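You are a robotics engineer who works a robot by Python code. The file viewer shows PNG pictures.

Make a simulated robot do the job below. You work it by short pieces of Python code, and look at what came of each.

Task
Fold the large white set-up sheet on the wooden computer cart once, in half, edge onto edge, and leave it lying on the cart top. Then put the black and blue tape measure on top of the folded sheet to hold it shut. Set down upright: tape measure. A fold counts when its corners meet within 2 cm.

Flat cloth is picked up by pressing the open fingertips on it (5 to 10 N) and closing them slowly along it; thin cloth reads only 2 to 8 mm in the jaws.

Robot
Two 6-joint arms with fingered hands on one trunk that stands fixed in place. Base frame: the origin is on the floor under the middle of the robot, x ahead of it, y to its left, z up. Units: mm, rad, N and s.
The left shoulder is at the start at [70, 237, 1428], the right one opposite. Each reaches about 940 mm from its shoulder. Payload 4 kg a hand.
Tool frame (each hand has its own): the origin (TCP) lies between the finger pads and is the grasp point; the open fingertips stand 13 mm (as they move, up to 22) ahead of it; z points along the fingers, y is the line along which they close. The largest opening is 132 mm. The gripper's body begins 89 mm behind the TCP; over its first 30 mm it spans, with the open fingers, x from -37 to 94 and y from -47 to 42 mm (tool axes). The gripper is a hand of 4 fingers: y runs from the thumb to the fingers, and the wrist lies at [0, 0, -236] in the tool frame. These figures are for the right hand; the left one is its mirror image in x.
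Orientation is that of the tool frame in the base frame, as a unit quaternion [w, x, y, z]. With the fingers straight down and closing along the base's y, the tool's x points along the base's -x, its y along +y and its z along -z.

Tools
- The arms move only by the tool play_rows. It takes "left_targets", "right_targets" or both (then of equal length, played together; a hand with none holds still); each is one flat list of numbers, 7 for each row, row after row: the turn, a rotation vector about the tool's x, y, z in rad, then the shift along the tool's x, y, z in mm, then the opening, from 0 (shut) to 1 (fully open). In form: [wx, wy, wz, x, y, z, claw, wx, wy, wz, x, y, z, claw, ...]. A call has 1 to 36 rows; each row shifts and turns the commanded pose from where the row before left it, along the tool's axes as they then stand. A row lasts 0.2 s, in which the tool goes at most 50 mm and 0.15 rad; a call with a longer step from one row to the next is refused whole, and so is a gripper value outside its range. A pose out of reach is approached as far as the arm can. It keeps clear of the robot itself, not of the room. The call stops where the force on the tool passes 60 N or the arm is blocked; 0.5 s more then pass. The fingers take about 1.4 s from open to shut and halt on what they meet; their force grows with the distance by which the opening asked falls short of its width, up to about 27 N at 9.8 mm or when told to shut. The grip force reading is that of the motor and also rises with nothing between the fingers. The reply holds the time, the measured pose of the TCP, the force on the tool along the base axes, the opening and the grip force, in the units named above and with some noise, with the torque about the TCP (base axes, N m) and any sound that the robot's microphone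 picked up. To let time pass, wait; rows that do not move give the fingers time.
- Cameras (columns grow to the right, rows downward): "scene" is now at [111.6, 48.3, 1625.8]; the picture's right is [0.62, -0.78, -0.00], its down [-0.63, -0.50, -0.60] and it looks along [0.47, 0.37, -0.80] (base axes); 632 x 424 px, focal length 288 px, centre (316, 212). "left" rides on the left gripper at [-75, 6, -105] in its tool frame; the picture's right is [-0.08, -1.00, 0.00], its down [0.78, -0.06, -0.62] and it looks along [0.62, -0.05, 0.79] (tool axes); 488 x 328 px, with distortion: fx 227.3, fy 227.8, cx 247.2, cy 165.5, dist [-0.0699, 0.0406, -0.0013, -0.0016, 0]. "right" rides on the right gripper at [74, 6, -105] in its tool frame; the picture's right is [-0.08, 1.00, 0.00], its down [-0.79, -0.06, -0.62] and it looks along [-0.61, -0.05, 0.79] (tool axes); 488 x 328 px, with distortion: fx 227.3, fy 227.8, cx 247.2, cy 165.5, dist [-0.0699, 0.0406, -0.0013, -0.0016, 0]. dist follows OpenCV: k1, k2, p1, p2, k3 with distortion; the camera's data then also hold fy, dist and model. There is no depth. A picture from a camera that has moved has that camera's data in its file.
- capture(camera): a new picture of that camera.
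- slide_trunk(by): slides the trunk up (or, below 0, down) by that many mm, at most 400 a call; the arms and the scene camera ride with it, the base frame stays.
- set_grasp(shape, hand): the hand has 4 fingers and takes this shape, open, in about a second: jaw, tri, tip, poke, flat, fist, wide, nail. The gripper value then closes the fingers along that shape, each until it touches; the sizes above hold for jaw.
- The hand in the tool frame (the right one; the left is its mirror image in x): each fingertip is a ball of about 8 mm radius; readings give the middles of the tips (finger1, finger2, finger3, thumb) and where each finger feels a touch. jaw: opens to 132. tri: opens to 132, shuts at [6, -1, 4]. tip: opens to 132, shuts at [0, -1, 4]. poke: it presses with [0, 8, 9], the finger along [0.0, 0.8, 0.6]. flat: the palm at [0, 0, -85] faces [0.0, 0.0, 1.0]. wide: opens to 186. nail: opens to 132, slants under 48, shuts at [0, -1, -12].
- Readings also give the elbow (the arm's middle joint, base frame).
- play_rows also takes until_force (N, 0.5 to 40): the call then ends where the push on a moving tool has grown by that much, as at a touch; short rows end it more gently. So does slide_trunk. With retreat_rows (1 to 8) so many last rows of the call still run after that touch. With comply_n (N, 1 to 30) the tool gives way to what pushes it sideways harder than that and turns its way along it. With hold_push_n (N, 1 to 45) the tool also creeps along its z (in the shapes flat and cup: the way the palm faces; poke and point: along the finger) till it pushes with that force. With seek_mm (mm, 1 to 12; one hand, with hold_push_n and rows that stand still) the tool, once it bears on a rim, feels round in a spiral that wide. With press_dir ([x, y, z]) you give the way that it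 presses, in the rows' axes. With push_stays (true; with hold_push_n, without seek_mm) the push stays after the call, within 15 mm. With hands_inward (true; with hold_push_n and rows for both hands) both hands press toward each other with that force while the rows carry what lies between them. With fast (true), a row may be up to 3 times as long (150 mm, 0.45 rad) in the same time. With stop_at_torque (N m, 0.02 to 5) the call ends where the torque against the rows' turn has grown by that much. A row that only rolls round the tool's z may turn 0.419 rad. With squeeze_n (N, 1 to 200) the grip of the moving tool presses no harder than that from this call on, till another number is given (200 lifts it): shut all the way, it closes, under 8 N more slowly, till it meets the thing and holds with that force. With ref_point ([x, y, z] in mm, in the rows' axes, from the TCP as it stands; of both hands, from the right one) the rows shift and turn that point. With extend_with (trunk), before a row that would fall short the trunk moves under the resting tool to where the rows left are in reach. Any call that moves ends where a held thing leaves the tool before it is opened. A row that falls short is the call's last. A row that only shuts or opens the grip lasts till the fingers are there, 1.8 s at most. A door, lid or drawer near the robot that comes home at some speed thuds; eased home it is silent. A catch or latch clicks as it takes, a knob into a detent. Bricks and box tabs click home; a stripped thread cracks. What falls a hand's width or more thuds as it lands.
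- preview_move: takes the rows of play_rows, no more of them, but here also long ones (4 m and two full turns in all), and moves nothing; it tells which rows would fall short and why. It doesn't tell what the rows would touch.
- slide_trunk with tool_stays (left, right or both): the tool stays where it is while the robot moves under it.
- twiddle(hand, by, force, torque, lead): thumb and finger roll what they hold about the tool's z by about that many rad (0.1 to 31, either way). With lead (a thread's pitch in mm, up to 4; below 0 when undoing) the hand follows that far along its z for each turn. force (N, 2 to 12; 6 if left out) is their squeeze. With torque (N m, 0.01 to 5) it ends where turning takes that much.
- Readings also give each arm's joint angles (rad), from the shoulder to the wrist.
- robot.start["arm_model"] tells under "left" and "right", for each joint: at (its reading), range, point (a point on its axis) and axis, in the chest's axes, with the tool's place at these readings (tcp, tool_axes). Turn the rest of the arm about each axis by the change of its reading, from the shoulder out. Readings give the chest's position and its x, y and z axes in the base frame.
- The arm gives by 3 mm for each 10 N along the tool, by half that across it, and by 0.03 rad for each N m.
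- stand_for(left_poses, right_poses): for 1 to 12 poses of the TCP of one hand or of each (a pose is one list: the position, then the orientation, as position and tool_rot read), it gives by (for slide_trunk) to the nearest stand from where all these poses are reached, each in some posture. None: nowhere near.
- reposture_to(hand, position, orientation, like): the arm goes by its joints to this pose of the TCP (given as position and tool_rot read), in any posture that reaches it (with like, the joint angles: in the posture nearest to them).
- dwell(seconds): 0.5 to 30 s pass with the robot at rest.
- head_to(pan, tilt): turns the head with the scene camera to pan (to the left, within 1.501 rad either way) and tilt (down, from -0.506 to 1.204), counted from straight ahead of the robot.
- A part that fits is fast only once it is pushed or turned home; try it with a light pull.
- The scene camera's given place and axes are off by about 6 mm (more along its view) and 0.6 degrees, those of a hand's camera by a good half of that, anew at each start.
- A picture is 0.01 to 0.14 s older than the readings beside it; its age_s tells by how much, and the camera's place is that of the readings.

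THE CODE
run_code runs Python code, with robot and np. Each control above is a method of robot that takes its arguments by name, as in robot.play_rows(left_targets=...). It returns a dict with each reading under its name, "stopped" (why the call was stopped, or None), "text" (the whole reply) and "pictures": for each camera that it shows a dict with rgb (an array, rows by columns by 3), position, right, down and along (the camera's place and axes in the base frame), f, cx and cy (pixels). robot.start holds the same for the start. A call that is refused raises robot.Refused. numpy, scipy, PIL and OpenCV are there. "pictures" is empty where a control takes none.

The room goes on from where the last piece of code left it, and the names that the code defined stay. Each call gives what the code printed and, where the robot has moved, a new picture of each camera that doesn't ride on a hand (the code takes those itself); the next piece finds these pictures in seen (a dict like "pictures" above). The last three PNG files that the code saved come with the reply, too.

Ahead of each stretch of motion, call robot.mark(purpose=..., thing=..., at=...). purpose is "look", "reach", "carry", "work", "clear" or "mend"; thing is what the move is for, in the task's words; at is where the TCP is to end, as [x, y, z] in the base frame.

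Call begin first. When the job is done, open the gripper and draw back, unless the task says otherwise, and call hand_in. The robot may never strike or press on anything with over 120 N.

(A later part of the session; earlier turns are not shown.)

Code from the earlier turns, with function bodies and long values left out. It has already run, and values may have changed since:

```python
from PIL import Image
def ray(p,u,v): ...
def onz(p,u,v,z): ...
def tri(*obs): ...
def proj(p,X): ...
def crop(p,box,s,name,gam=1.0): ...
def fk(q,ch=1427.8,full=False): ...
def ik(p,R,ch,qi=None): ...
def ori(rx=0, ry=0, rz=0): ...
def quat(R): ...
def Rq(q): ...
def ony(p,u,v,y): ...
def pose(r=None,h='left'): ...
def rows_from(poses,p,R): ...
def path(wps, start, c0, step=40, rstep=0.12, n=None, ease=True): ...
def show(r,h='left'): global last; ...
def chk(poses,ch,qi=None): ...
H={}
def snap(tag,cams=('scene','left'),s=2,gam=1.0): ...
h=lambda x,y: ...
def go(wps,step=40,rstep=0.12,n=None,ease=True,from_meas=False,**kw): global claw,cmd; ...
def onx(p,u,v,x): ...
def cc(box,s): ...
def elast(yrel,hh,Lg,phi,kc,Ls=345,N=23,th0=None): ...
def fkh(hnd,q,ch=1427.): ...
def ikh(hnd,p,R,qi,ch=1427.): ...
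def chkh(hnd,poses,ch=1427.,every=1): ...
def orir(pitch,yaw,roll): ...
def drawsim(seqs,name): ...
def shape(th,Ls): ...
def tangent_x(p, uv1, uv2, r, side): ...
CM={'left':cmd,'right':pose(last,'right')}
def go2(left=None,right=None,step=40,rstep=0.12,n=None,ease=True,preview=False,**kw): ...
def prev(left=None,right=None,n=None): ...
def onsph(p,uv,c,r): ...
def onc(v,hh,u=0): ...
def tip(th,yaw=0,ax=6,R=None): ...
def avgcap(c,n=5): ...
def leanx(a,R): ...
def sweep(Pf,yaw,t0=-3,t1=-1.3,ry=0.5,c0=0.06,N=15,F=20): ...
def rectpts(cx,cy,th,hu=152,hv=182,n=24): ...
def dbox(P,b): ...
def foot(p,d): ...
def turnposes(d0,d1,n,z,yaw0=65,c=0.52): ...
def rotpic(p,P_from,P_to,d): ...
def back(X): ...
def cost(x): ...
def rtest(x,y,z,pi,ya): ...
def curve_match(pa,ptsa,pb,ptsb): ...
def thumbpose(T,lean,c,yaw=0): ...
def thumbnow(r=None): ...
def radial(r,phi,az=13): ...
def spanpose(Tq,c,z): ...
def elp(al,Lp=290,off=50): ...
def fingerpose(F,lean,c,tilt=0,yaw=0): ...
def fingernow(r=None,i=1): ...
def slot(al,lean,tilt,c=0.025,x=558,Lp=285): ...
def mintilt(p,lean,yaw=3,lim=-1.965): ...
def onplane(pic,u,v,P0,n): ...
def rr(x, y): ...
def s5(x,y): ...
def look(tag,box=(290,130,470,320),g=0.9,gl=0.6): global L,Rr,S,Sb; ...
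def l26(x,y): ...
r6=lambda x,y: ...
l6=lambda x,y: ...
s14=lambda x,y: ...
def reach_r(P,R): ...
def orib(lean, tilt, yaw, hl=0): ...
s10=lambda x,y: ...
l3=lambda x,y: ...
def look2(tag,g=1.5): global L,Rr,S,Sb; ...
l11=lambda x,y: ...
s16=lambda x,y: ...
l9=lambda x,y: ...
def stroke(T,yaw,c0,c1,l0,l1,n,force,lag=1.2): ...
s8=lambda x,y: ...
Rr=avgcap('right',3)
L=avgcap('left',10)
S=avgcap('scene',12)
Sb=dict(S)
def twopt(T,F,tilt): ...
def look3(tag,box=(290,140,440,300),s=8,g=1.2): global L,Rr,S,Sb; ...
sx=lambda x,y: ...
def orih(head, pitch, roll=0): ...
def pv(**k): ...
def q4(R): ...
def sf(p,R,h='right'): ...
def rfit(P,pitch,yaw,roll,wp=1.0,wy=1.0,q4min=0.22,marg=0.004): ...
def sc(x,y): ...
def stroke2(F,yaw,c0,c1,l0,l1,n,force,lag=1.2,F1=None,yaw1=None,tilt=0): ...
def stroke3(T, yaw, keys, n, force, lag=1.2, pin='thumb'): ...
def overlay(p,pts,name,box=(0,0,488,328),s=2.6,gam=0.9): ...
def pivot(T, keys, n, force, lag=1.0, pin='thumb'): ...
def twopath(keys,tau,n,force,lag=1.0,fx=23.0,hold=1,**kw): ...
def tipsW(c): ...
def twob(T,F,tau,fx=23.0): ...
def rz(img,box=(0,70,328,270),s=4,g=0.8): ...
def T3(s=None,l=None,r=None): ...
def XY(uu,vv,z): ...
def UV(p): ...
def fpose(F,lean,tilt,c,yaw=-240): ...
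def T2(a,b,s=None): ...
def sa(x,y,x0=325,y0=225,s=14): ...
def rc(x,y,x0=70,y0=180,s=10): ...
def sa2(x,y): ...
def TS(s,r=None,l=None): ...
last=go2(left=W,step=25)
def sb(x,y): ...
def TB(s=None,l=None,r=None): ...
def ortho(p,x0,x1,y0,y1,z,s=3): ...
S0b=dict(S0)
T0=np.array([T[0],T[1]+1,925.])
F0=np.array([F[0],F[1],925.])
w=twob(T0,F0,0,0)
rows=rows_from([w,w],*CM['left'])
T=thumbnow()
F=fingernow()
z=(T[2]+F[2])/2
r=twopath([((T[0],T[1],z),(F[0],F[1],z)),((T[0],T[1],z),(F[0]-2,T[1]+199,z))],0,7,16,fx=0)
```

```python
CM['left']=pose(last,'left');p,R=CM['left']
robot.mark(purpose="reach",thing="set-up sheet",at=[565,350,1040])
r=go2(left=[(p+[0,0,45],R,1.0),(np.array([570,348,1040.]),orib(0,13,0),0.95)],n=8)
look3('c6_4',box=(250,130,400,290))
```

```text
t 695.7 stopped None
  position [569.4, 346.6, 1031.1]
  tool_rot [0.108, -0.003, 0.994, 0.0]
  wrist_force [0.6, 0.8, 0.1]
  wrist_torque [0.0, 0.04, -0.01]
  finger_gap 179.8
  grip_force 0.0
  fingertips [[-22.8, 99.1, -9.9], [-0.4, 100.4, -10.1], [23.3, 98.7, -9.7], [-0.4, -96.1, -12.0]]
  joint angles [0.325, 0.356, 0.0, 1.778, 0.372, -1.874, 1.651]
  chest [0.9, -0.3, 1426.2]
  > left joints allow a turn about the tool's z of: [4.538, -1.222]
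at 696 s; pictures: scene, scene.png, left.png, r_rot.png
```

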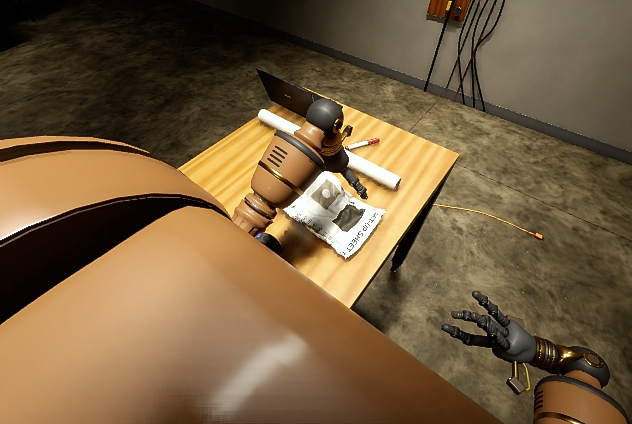

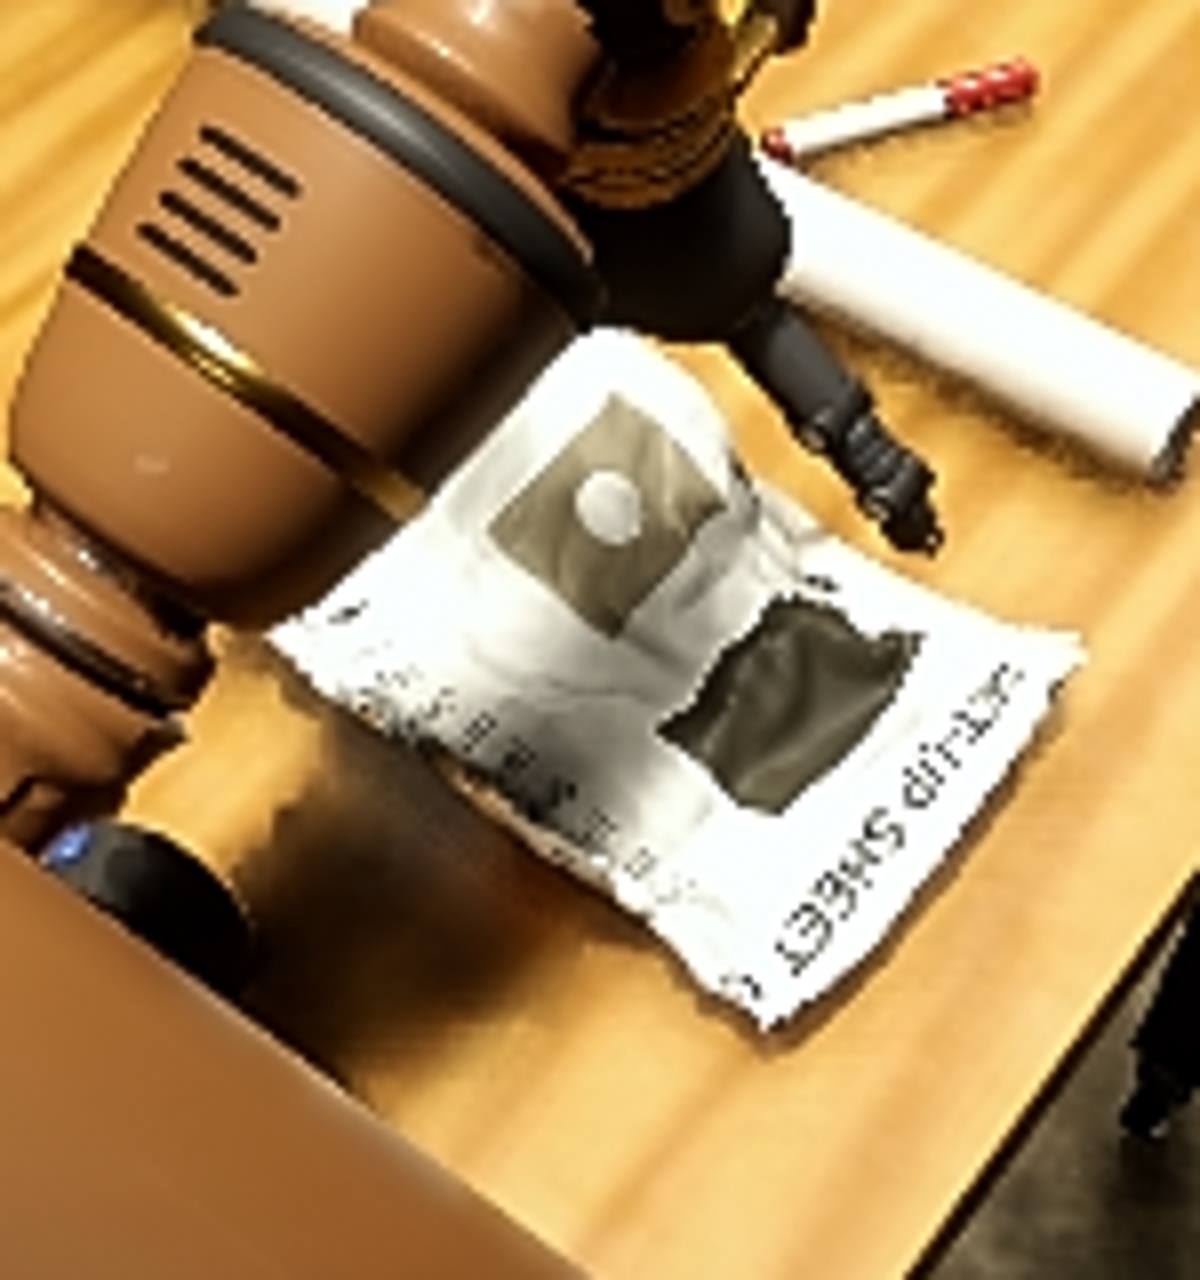

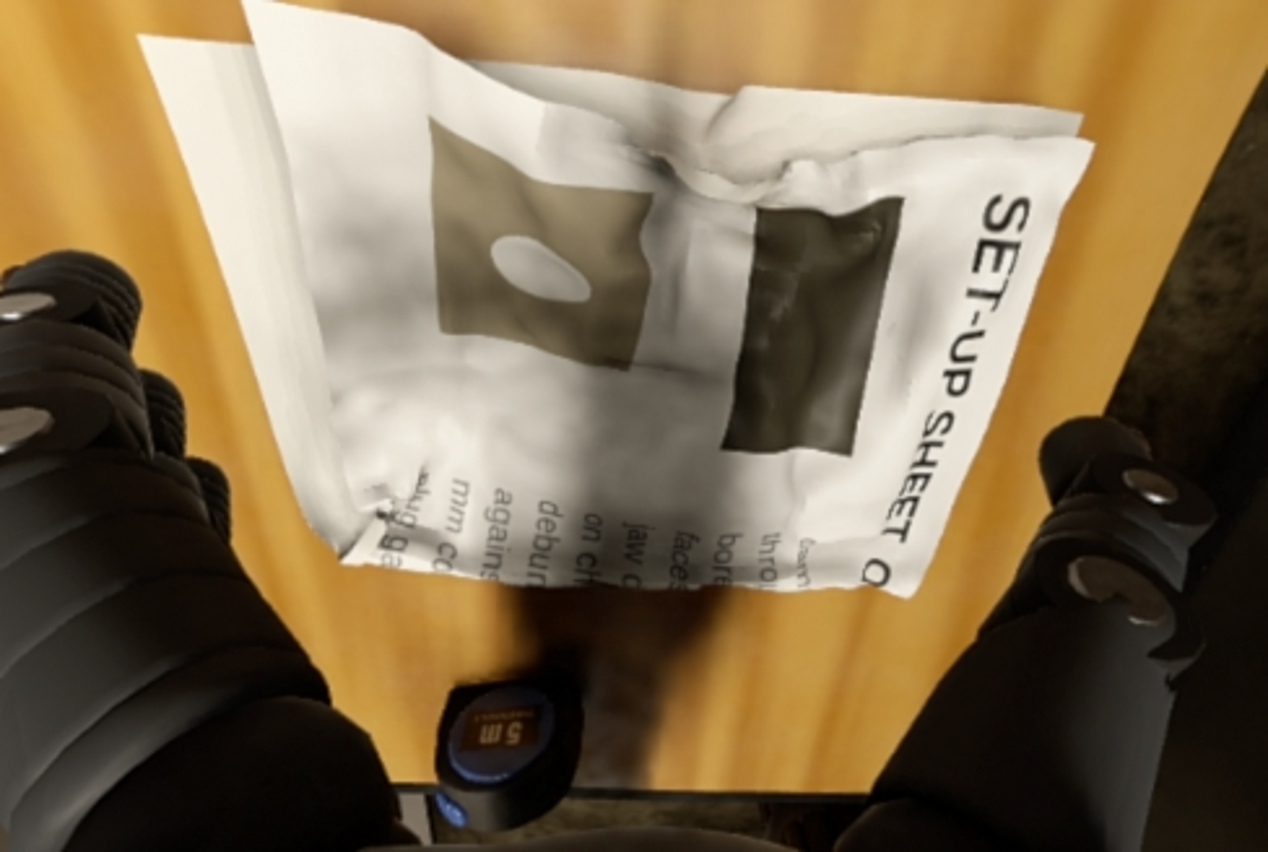

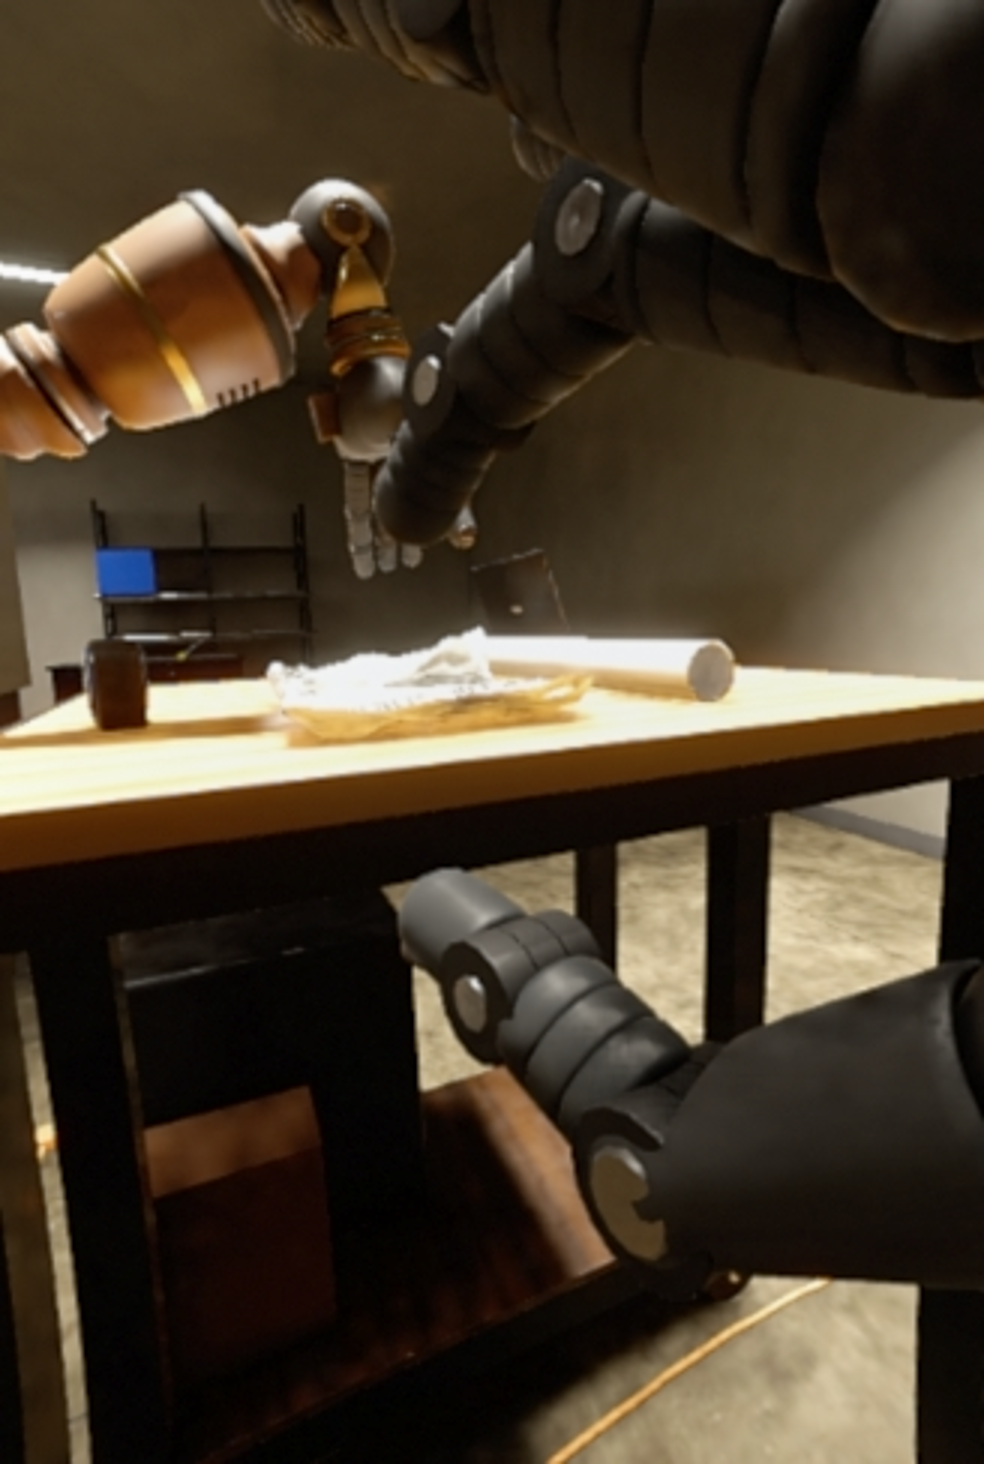

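```python
print(L['position'])
rz(Rr,(80,195,210,255),10,1.6).save('r_rot.png')
crop(S,(275,160,395,265),10,'scene.png',3)
for nm,uv in dict(Afar=(243,-2),Bfar=(138,35),Anear=(1095,142),Bnear=(1083,115),tip=(340,563),apex=(910,598),Ae1=(290,180),Ae2=(330,390),Ae3=(350,510),Be1=(230,290),Be2=(310,525)).items():
    print(nm,[onz(L,*l26(*uv),z).round(0)[:2].tolist() for z in (917,930,945,960,975)])
print(TB(l=(243,-2),r=(480,628)))
print(TB(s=(615,393),l=(428,117)),TB(s=(490,527),l=(440,333)),TB(s=(614,640),l=(630,371)),TB(s=(727,510),l=(654,193)))
print(TB(s=(766,1030),l=(910,598)),TB(s=(266,636),l=(340,563),r=(272,665)))
```

```text
[ 619.9  353.5 1149.3]
Afar [[655.0, 483.0], [653.0, 476.0], [650.0, 467.0], [648.0, 459.0], [646.0, 451.0]]
Bfar [[641.0, 519.0], [640.0, 509.0], [638.0, 499.0], [637.0, 488.0], [636.0, 477.0]]
Anear [[638.0, 184.0], [637.0, 194.0], [636.0, 205.0], [635.0, 216.0], [634.0, 227.0]]
Bnear [[646.0, 192.0], [645.0, 201.0], [643.0, 212.0], [641.0, 222.0], [640.0, 233.0]]
tip [[426.0, 483.0], [437.0, 476.0], [450.0, 468.0], [462.0, 459.0], [475.0, 451.0]]
apex [[423.0, 194.0], [434.0, 203.0], [447.0, 213.0], [460.0, 223.0], [472.0, 234.0]]
Ae1 [[601.0, 478.0], [602.0, 471.0], [603.0, 463.0], [604.0, 455.0], [605.0, 447.0]]
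Ae2 [[518.0, 474.0], [524.0, 468.0], [531.0, 460.0], [537.0, 452.0], [544.0, 444.0]]
Ae3 [[458.0, 474.0], [467.0, 467.0], [478.0, 460.0], [488.0, 452.0], [498.0, 444.0]]
Be1 [[558.0, 508.0], [562.0, 499.0], [566.0, 489.0], [570.0, 479.0], [574.0, 469.0]]
Be2 [[448.0, 494.0], [458.0, 487.0], [469.0, 478.0], [480.0, 468.0], [491.0, 459.0]]
(array([648., 446., 982.]), array([3., 3.]))
(array([624., 415., 953.]), array([0.7, 0.7])) (array([552., 421., 933.]), array([0.4, 0.4])) (array([540., 350., 929.]), array([1.6, 1.6])) (array([607., 347., 946.]), array([1.4, 1.4]))
(array([438., 208., 936.]), array([1.9, 1.9])) (array([453., 455., 951.]), array([10.4,  8.9,  4.5]))
at 696 s; pictures: r_rot.png, scene.png
```

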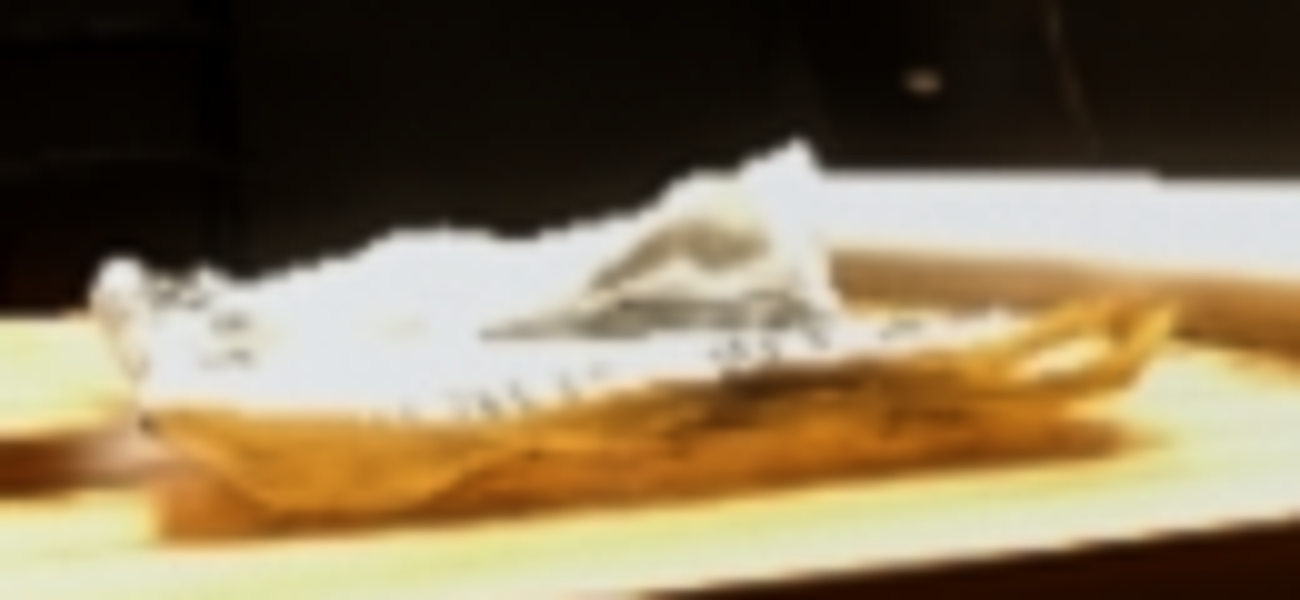

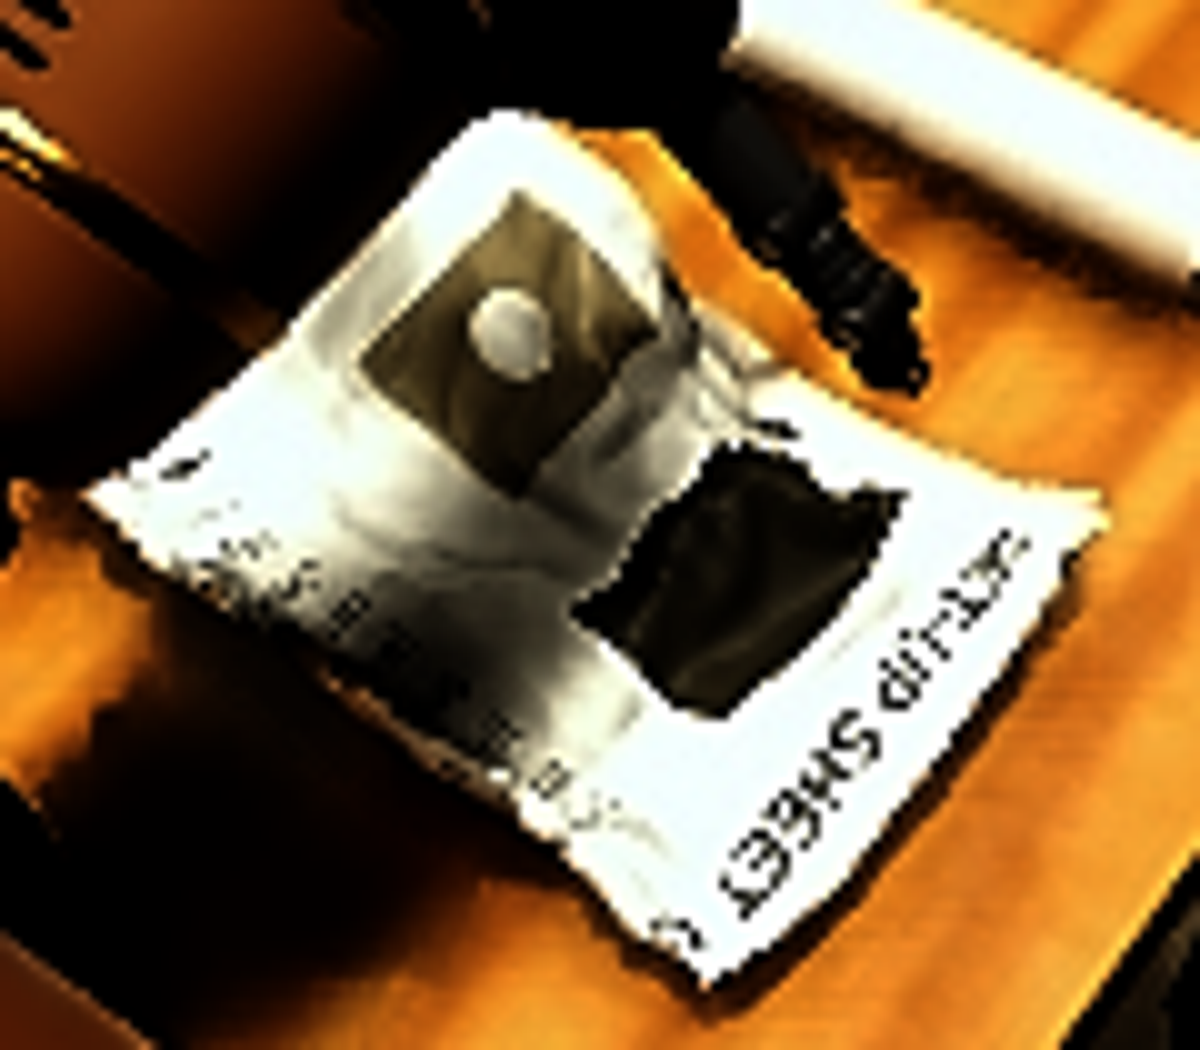

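```python
ims=[Image.fromarray(H[f'{i}_left']['rgb'].astype(np.uint8)) for i in (1,2,3,4,5,6)]
M=Image.new('RGB',(488*3,328*2))
for i,im in enumerate(ims): M.paste(im,((i%3)*488,(i//3)*328))
M.save('m.png')
o=ortho(S0b,300,800,100,800,916,2)
Image.fromarray((255*(o/255.)**2).astype(np.uint8)).save('o.png')
```

```text
at 696 s; pictures: m.png, o.png
```

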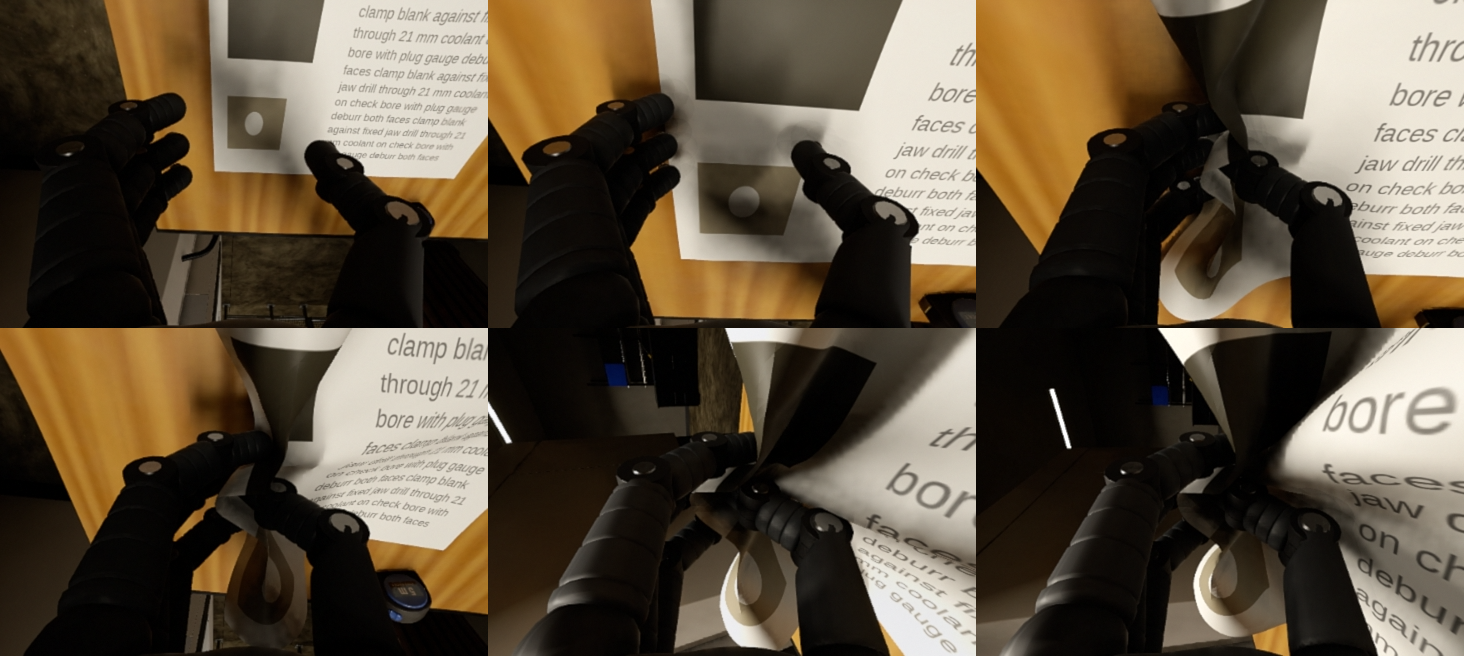

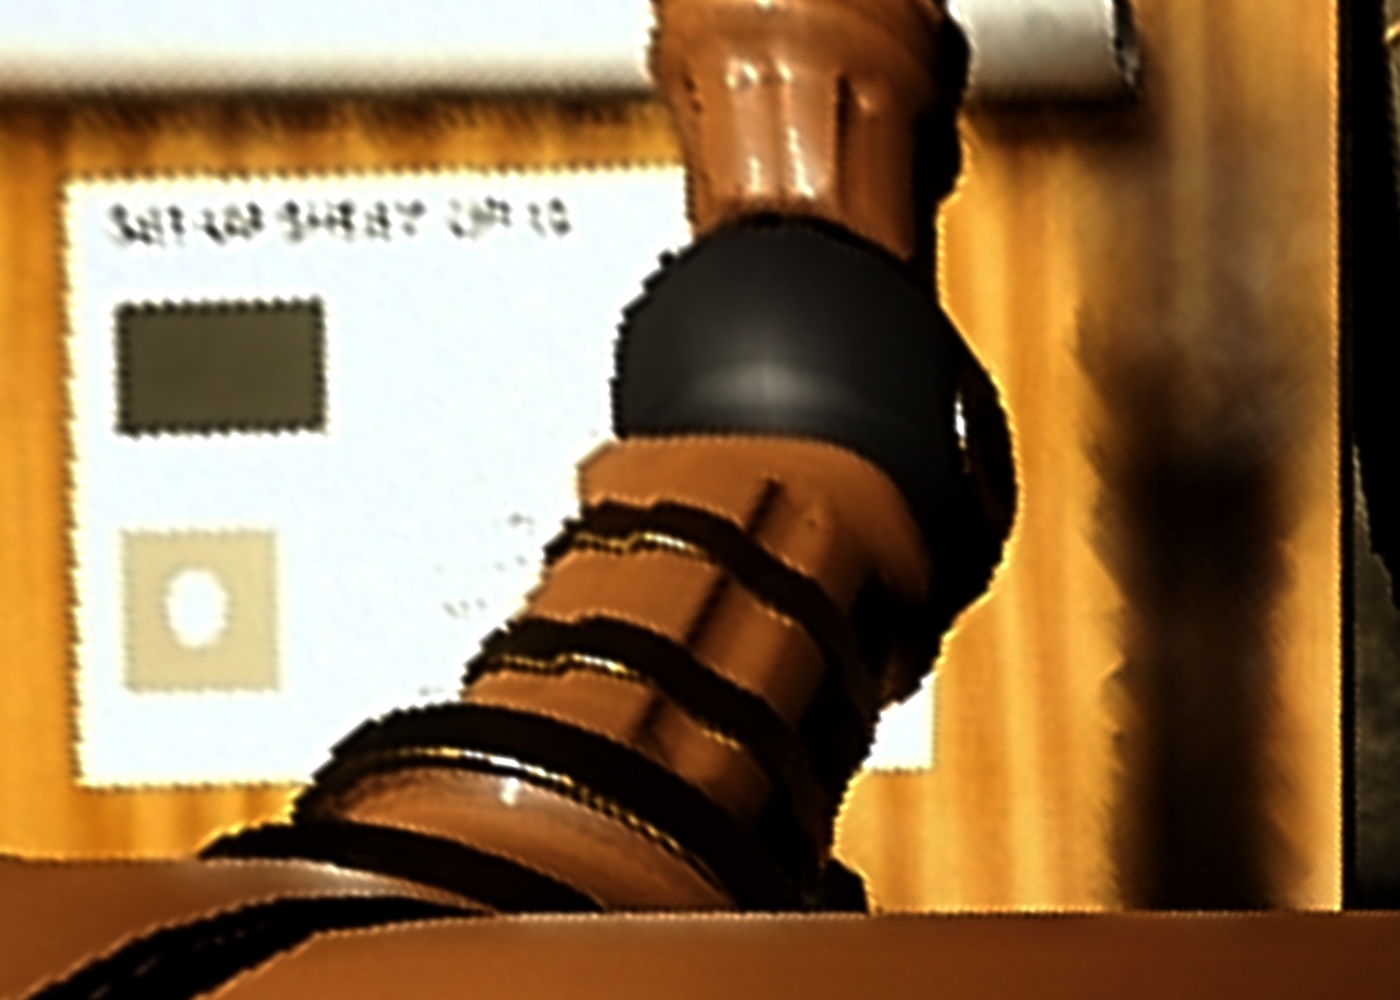

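```python
CM['left']=pose(last,'left')
h0=twob((485,300,1005),(510,462,1005),10,0)
h1=twob((464,304,968),(493,458,968),4,0)
h2=twob((462,305,927),(492,458,927),0,0)
PP=go2(left=[h0,h1,h2],n=10,preview=True)
robot.mark(purpose="reach",thing="set-up sheet",at=[float(v) for v in h2[0]])
r=go2(left=[h0,h1],n=7)
print(thumbnow(),[fingernow(i=i).round(0) for i in range(3)])
look3('c6_5',box=(250,130,400,290))
```

```text
10 rows every row is in reach
left fingertips at the last pose, as now bent (base frame): [[520.0, 475.0, 942.0], [498.0, 480.0, 943.0], [475.0, 484.0, 941.0], [459.0, 288.0, 941.0]]
t 697.6 stopped None
  position [478.2, 380.8, 972.2]
  tool_rot [0.038, 0.094, 0.995, 0.001]
  wrist_force [-0.4, -0.3, 0.1]
  wrist_torque [-0.02, 0.02, 0.02]
  finger_gap 141.4
  grip_force 0.0
  fingertips [[-23.3, 76.2, 2.7], [-0.1, 77.4, 4.1], [23.0, 76.6, 4.2], [0.5, -76.5, 1.4]]
  joint angles [0.094, 0.517, 0.0, 1.852, 0.545, -1.833, 1.525]
  chest [0.7, -0.3, 1426.2]
  > left joints allow a turn about the tool's z of: [4.538, -1.396]
[463.52 305.74 970.07] [array([515., 451., 972.]), array([493., 457., 969.]), array([470., 460., 967.])]
at 698 s; pictures: scene, scene.png, left.png, r_rot.png
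```

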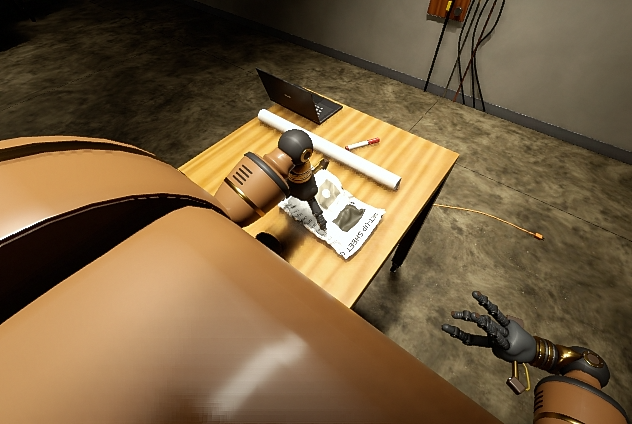

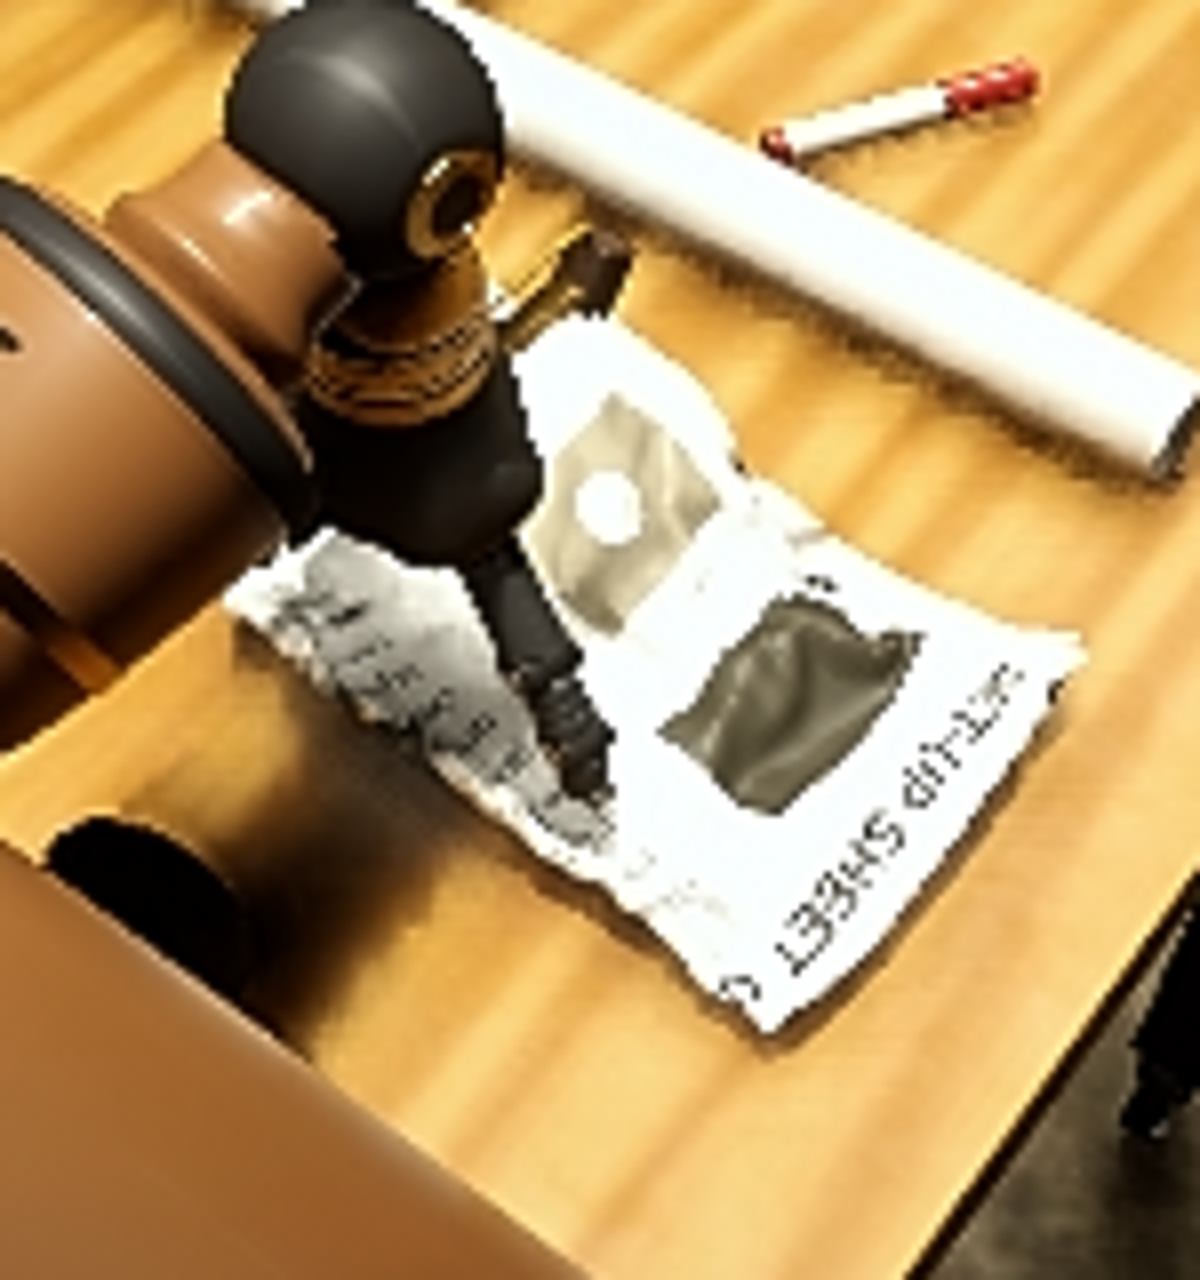

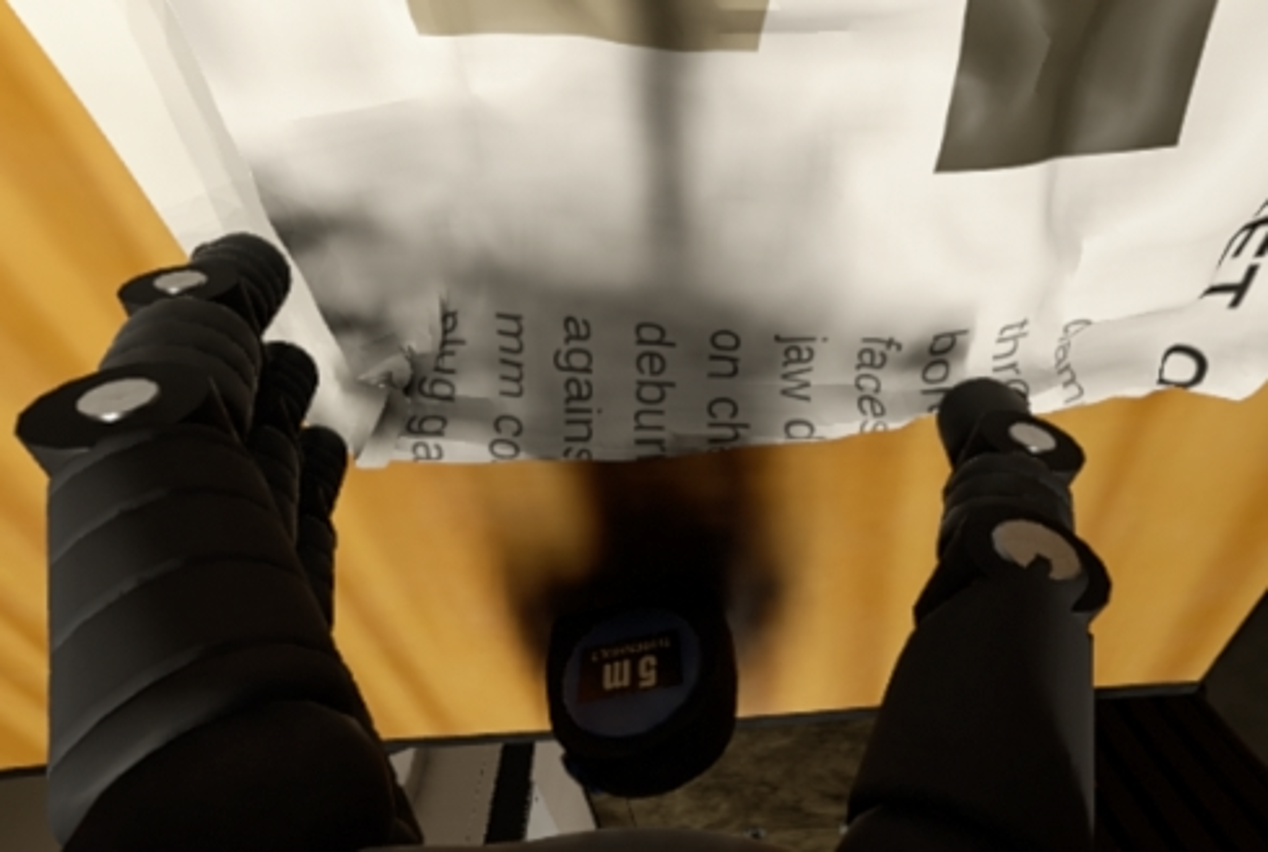

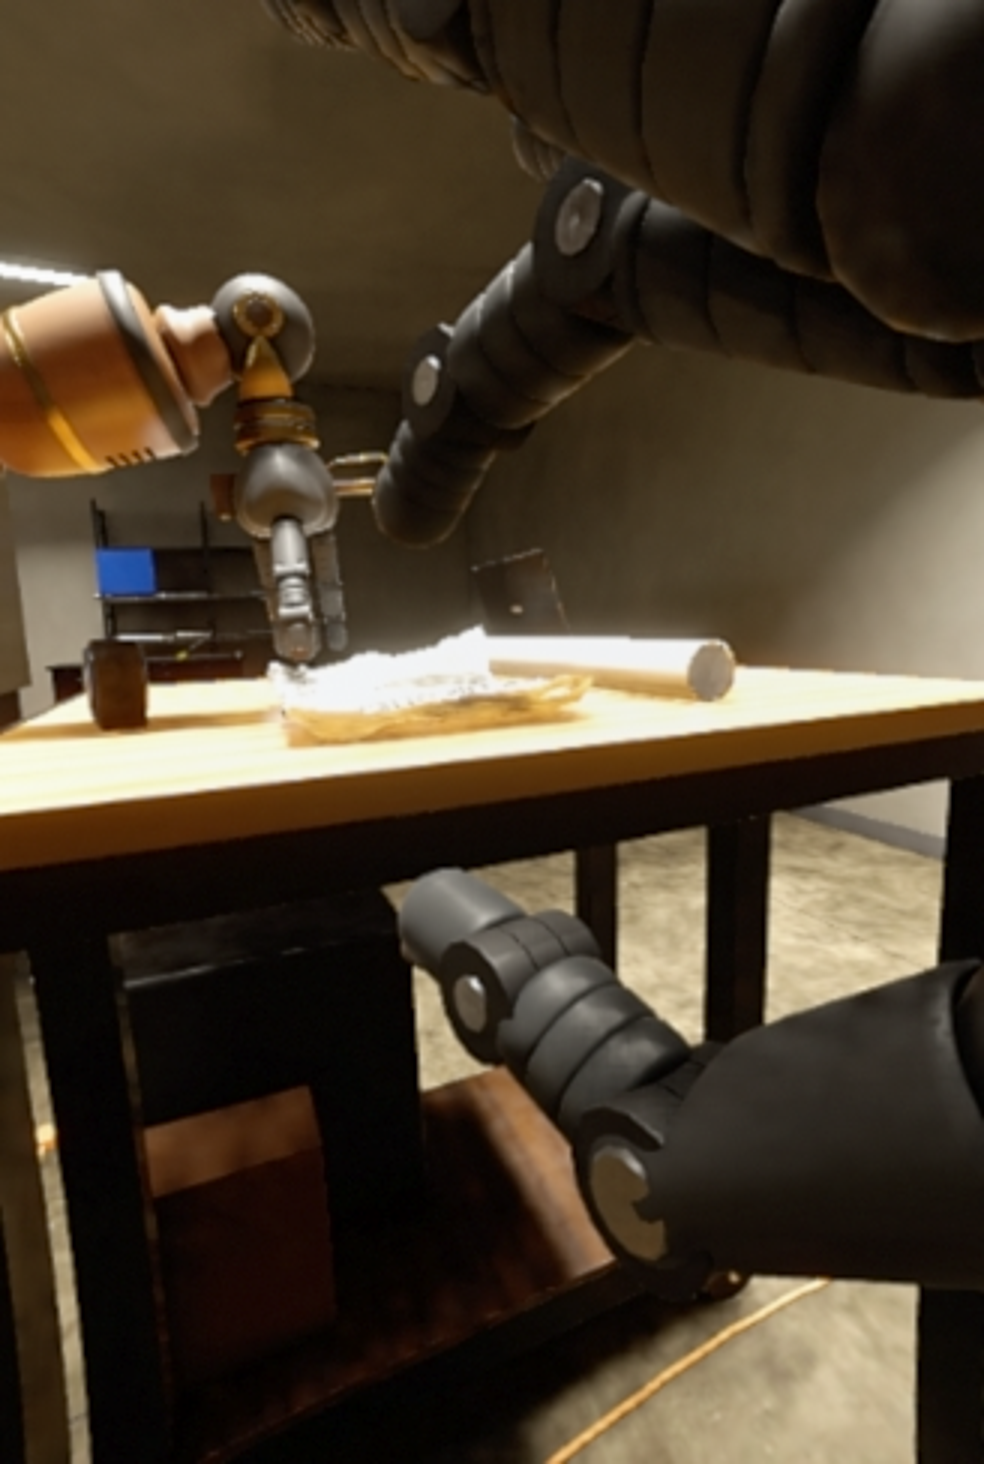

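```python
La=H['c6_4l'];Lb=H['c6_5l']
def TL(a,b):
    X,e=tri((La,*l26(*a)),(Lb,*l26(*b)));return X.round(0),np.round(e,1)
for nm,(a,b) in dict(tip=((340,563),(357,467)),knot=((383,510),(398,388)),p=((425,468),(447,312)),m=((460,481),(510,315)),a=((503,490),(577,318)),d=((547,502),(650,323)),f=((684,524),(885,340)),lrB=((440,333),(418,33))).items():
    print(nm,TL(a,b))
# top far edge: intersect two view planes
ea=[(290,180),(310,280),(330,390),(338,440),(347,490),(355,515)]
eb=np.array([(175,0),(205,80),(240,150),(270,220),(310,300),(345,360),(385,395)],float)
from scipy.interpolate import interp1d
for a in ea:
    best=None
    for t in np.linspace(0,len(eb)-1,120):
        b=interp1d(np.arange(len(eb)),eb,axis=0)(t)
        X,e=tri((La,*l26(*a)),(Lb,*l26(*b)))
        if best is None or sum(e)<best[0]: best=(sum(e),X,b)
    print(a,best[1].round(0),round(best[0],1),best[2].round(0))
crop(avgcap('left',8),(80,70,240,200),8,'left.png',1.3)
```

```text
tip (array([460., 460., 957.]), array([0.8, 0.8]))
knot (array([475., 448., 941.]), array([0.7, 0.7]))
p (array([491., 433., 930.]), array([0.7, 0.7]))
m (array([491., 415., 938.]), array([0.4, 0.4]))
a (array([488., 397., 939.]), array([0., 0.]))
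d (array([487., 379., 943.]), array([0.2, 0.2]))
f (array([475., 320., 940.]), array([1.6, 1.6]))
lrB (array([553., 420., 936.]), array([0.2, 0.2]))
(290, 180) [585. 561. 776.] 15.5 [175.   0.]
(310, 280) [565. 475. 921.] 1.8 [175.   0.]
(330, 390) [535. 454. 956.] 0.1 [245. 162.]
(338, 440) [513. 457. 951.] 0.1 [293. 266.]
(347, 490) [482. 463. 937.] 0.8 [347. 361.]
(355, 515) [500. 439. 978.] 3.5 [345. 359.]
at 698 s; pictures: left.png
```

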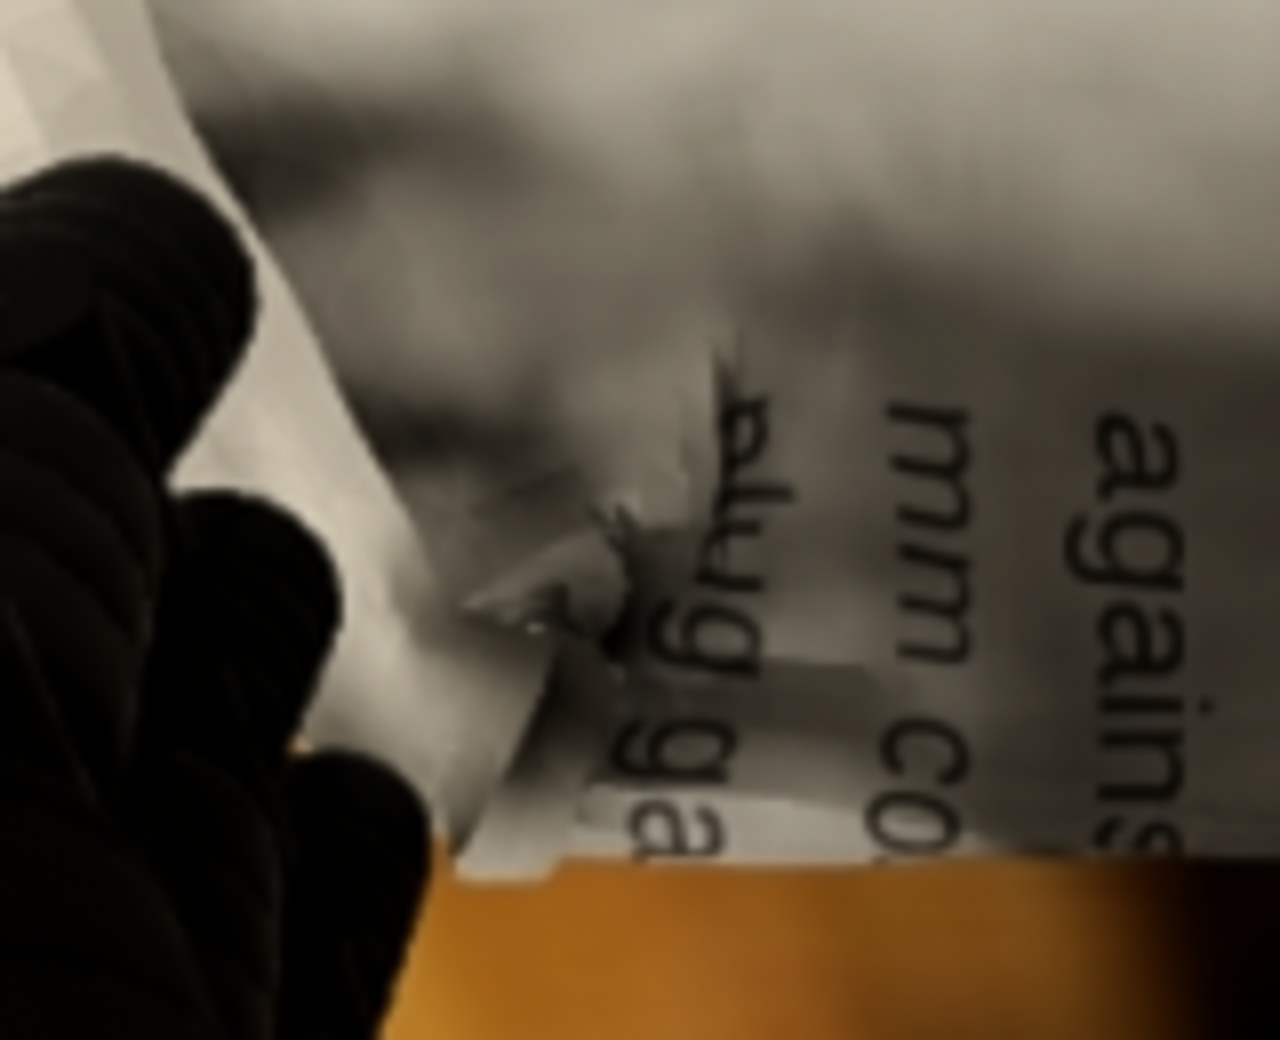

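```python
CM['left']=pose(last,'left')
h2=twob((475,301,950),(505,447,957),3,0)
h3=twob((475,301,925.5),(506,451,925.5),0,0)
robot.mark(purpose="work",thing="set-up sheet",at=[float(v) for v in h3[0]])
r=go2(left=[h2,h3],n=7)
print(thumbnow(),[fingernow(i=i).round(0) for i in range(3)])
look3('c6_6',box=(250,130,400,290))
```

```text
t 699.5 stopped None
  position [493.2, 376.8, 929.4]
  tool_rot [0.0, 0.103, 0.995, 0.002]
  wrist_force [0.5, 0.1, 1.6]
  wrist_torque [0.03, -0.04, 0.01]
  finger_gap 134.2
  grip_force 0.0
  fingertips [[-23.3, 75.2, 4.1], [0.4, 75.5, 5.4], [23.2, 76.0, 4.1], [-1.1, -78.5, 2.4]]
  joint angles [0.164, 0.403, 0.0, 1.672, 0.407, -1.829, 1.403]
  chest [0.7, -0.6, 1426.2]
  > left joints allow a turn about the tool's z of: [4.363, -1.571]
[478.2  299.75 926.69] [array([531., 446., 926.]), array([508., 451., 924.]), array([486., 456., 926.])]
at 700 s; pictures: scene, scene.png, left.png, r_rot.png
```

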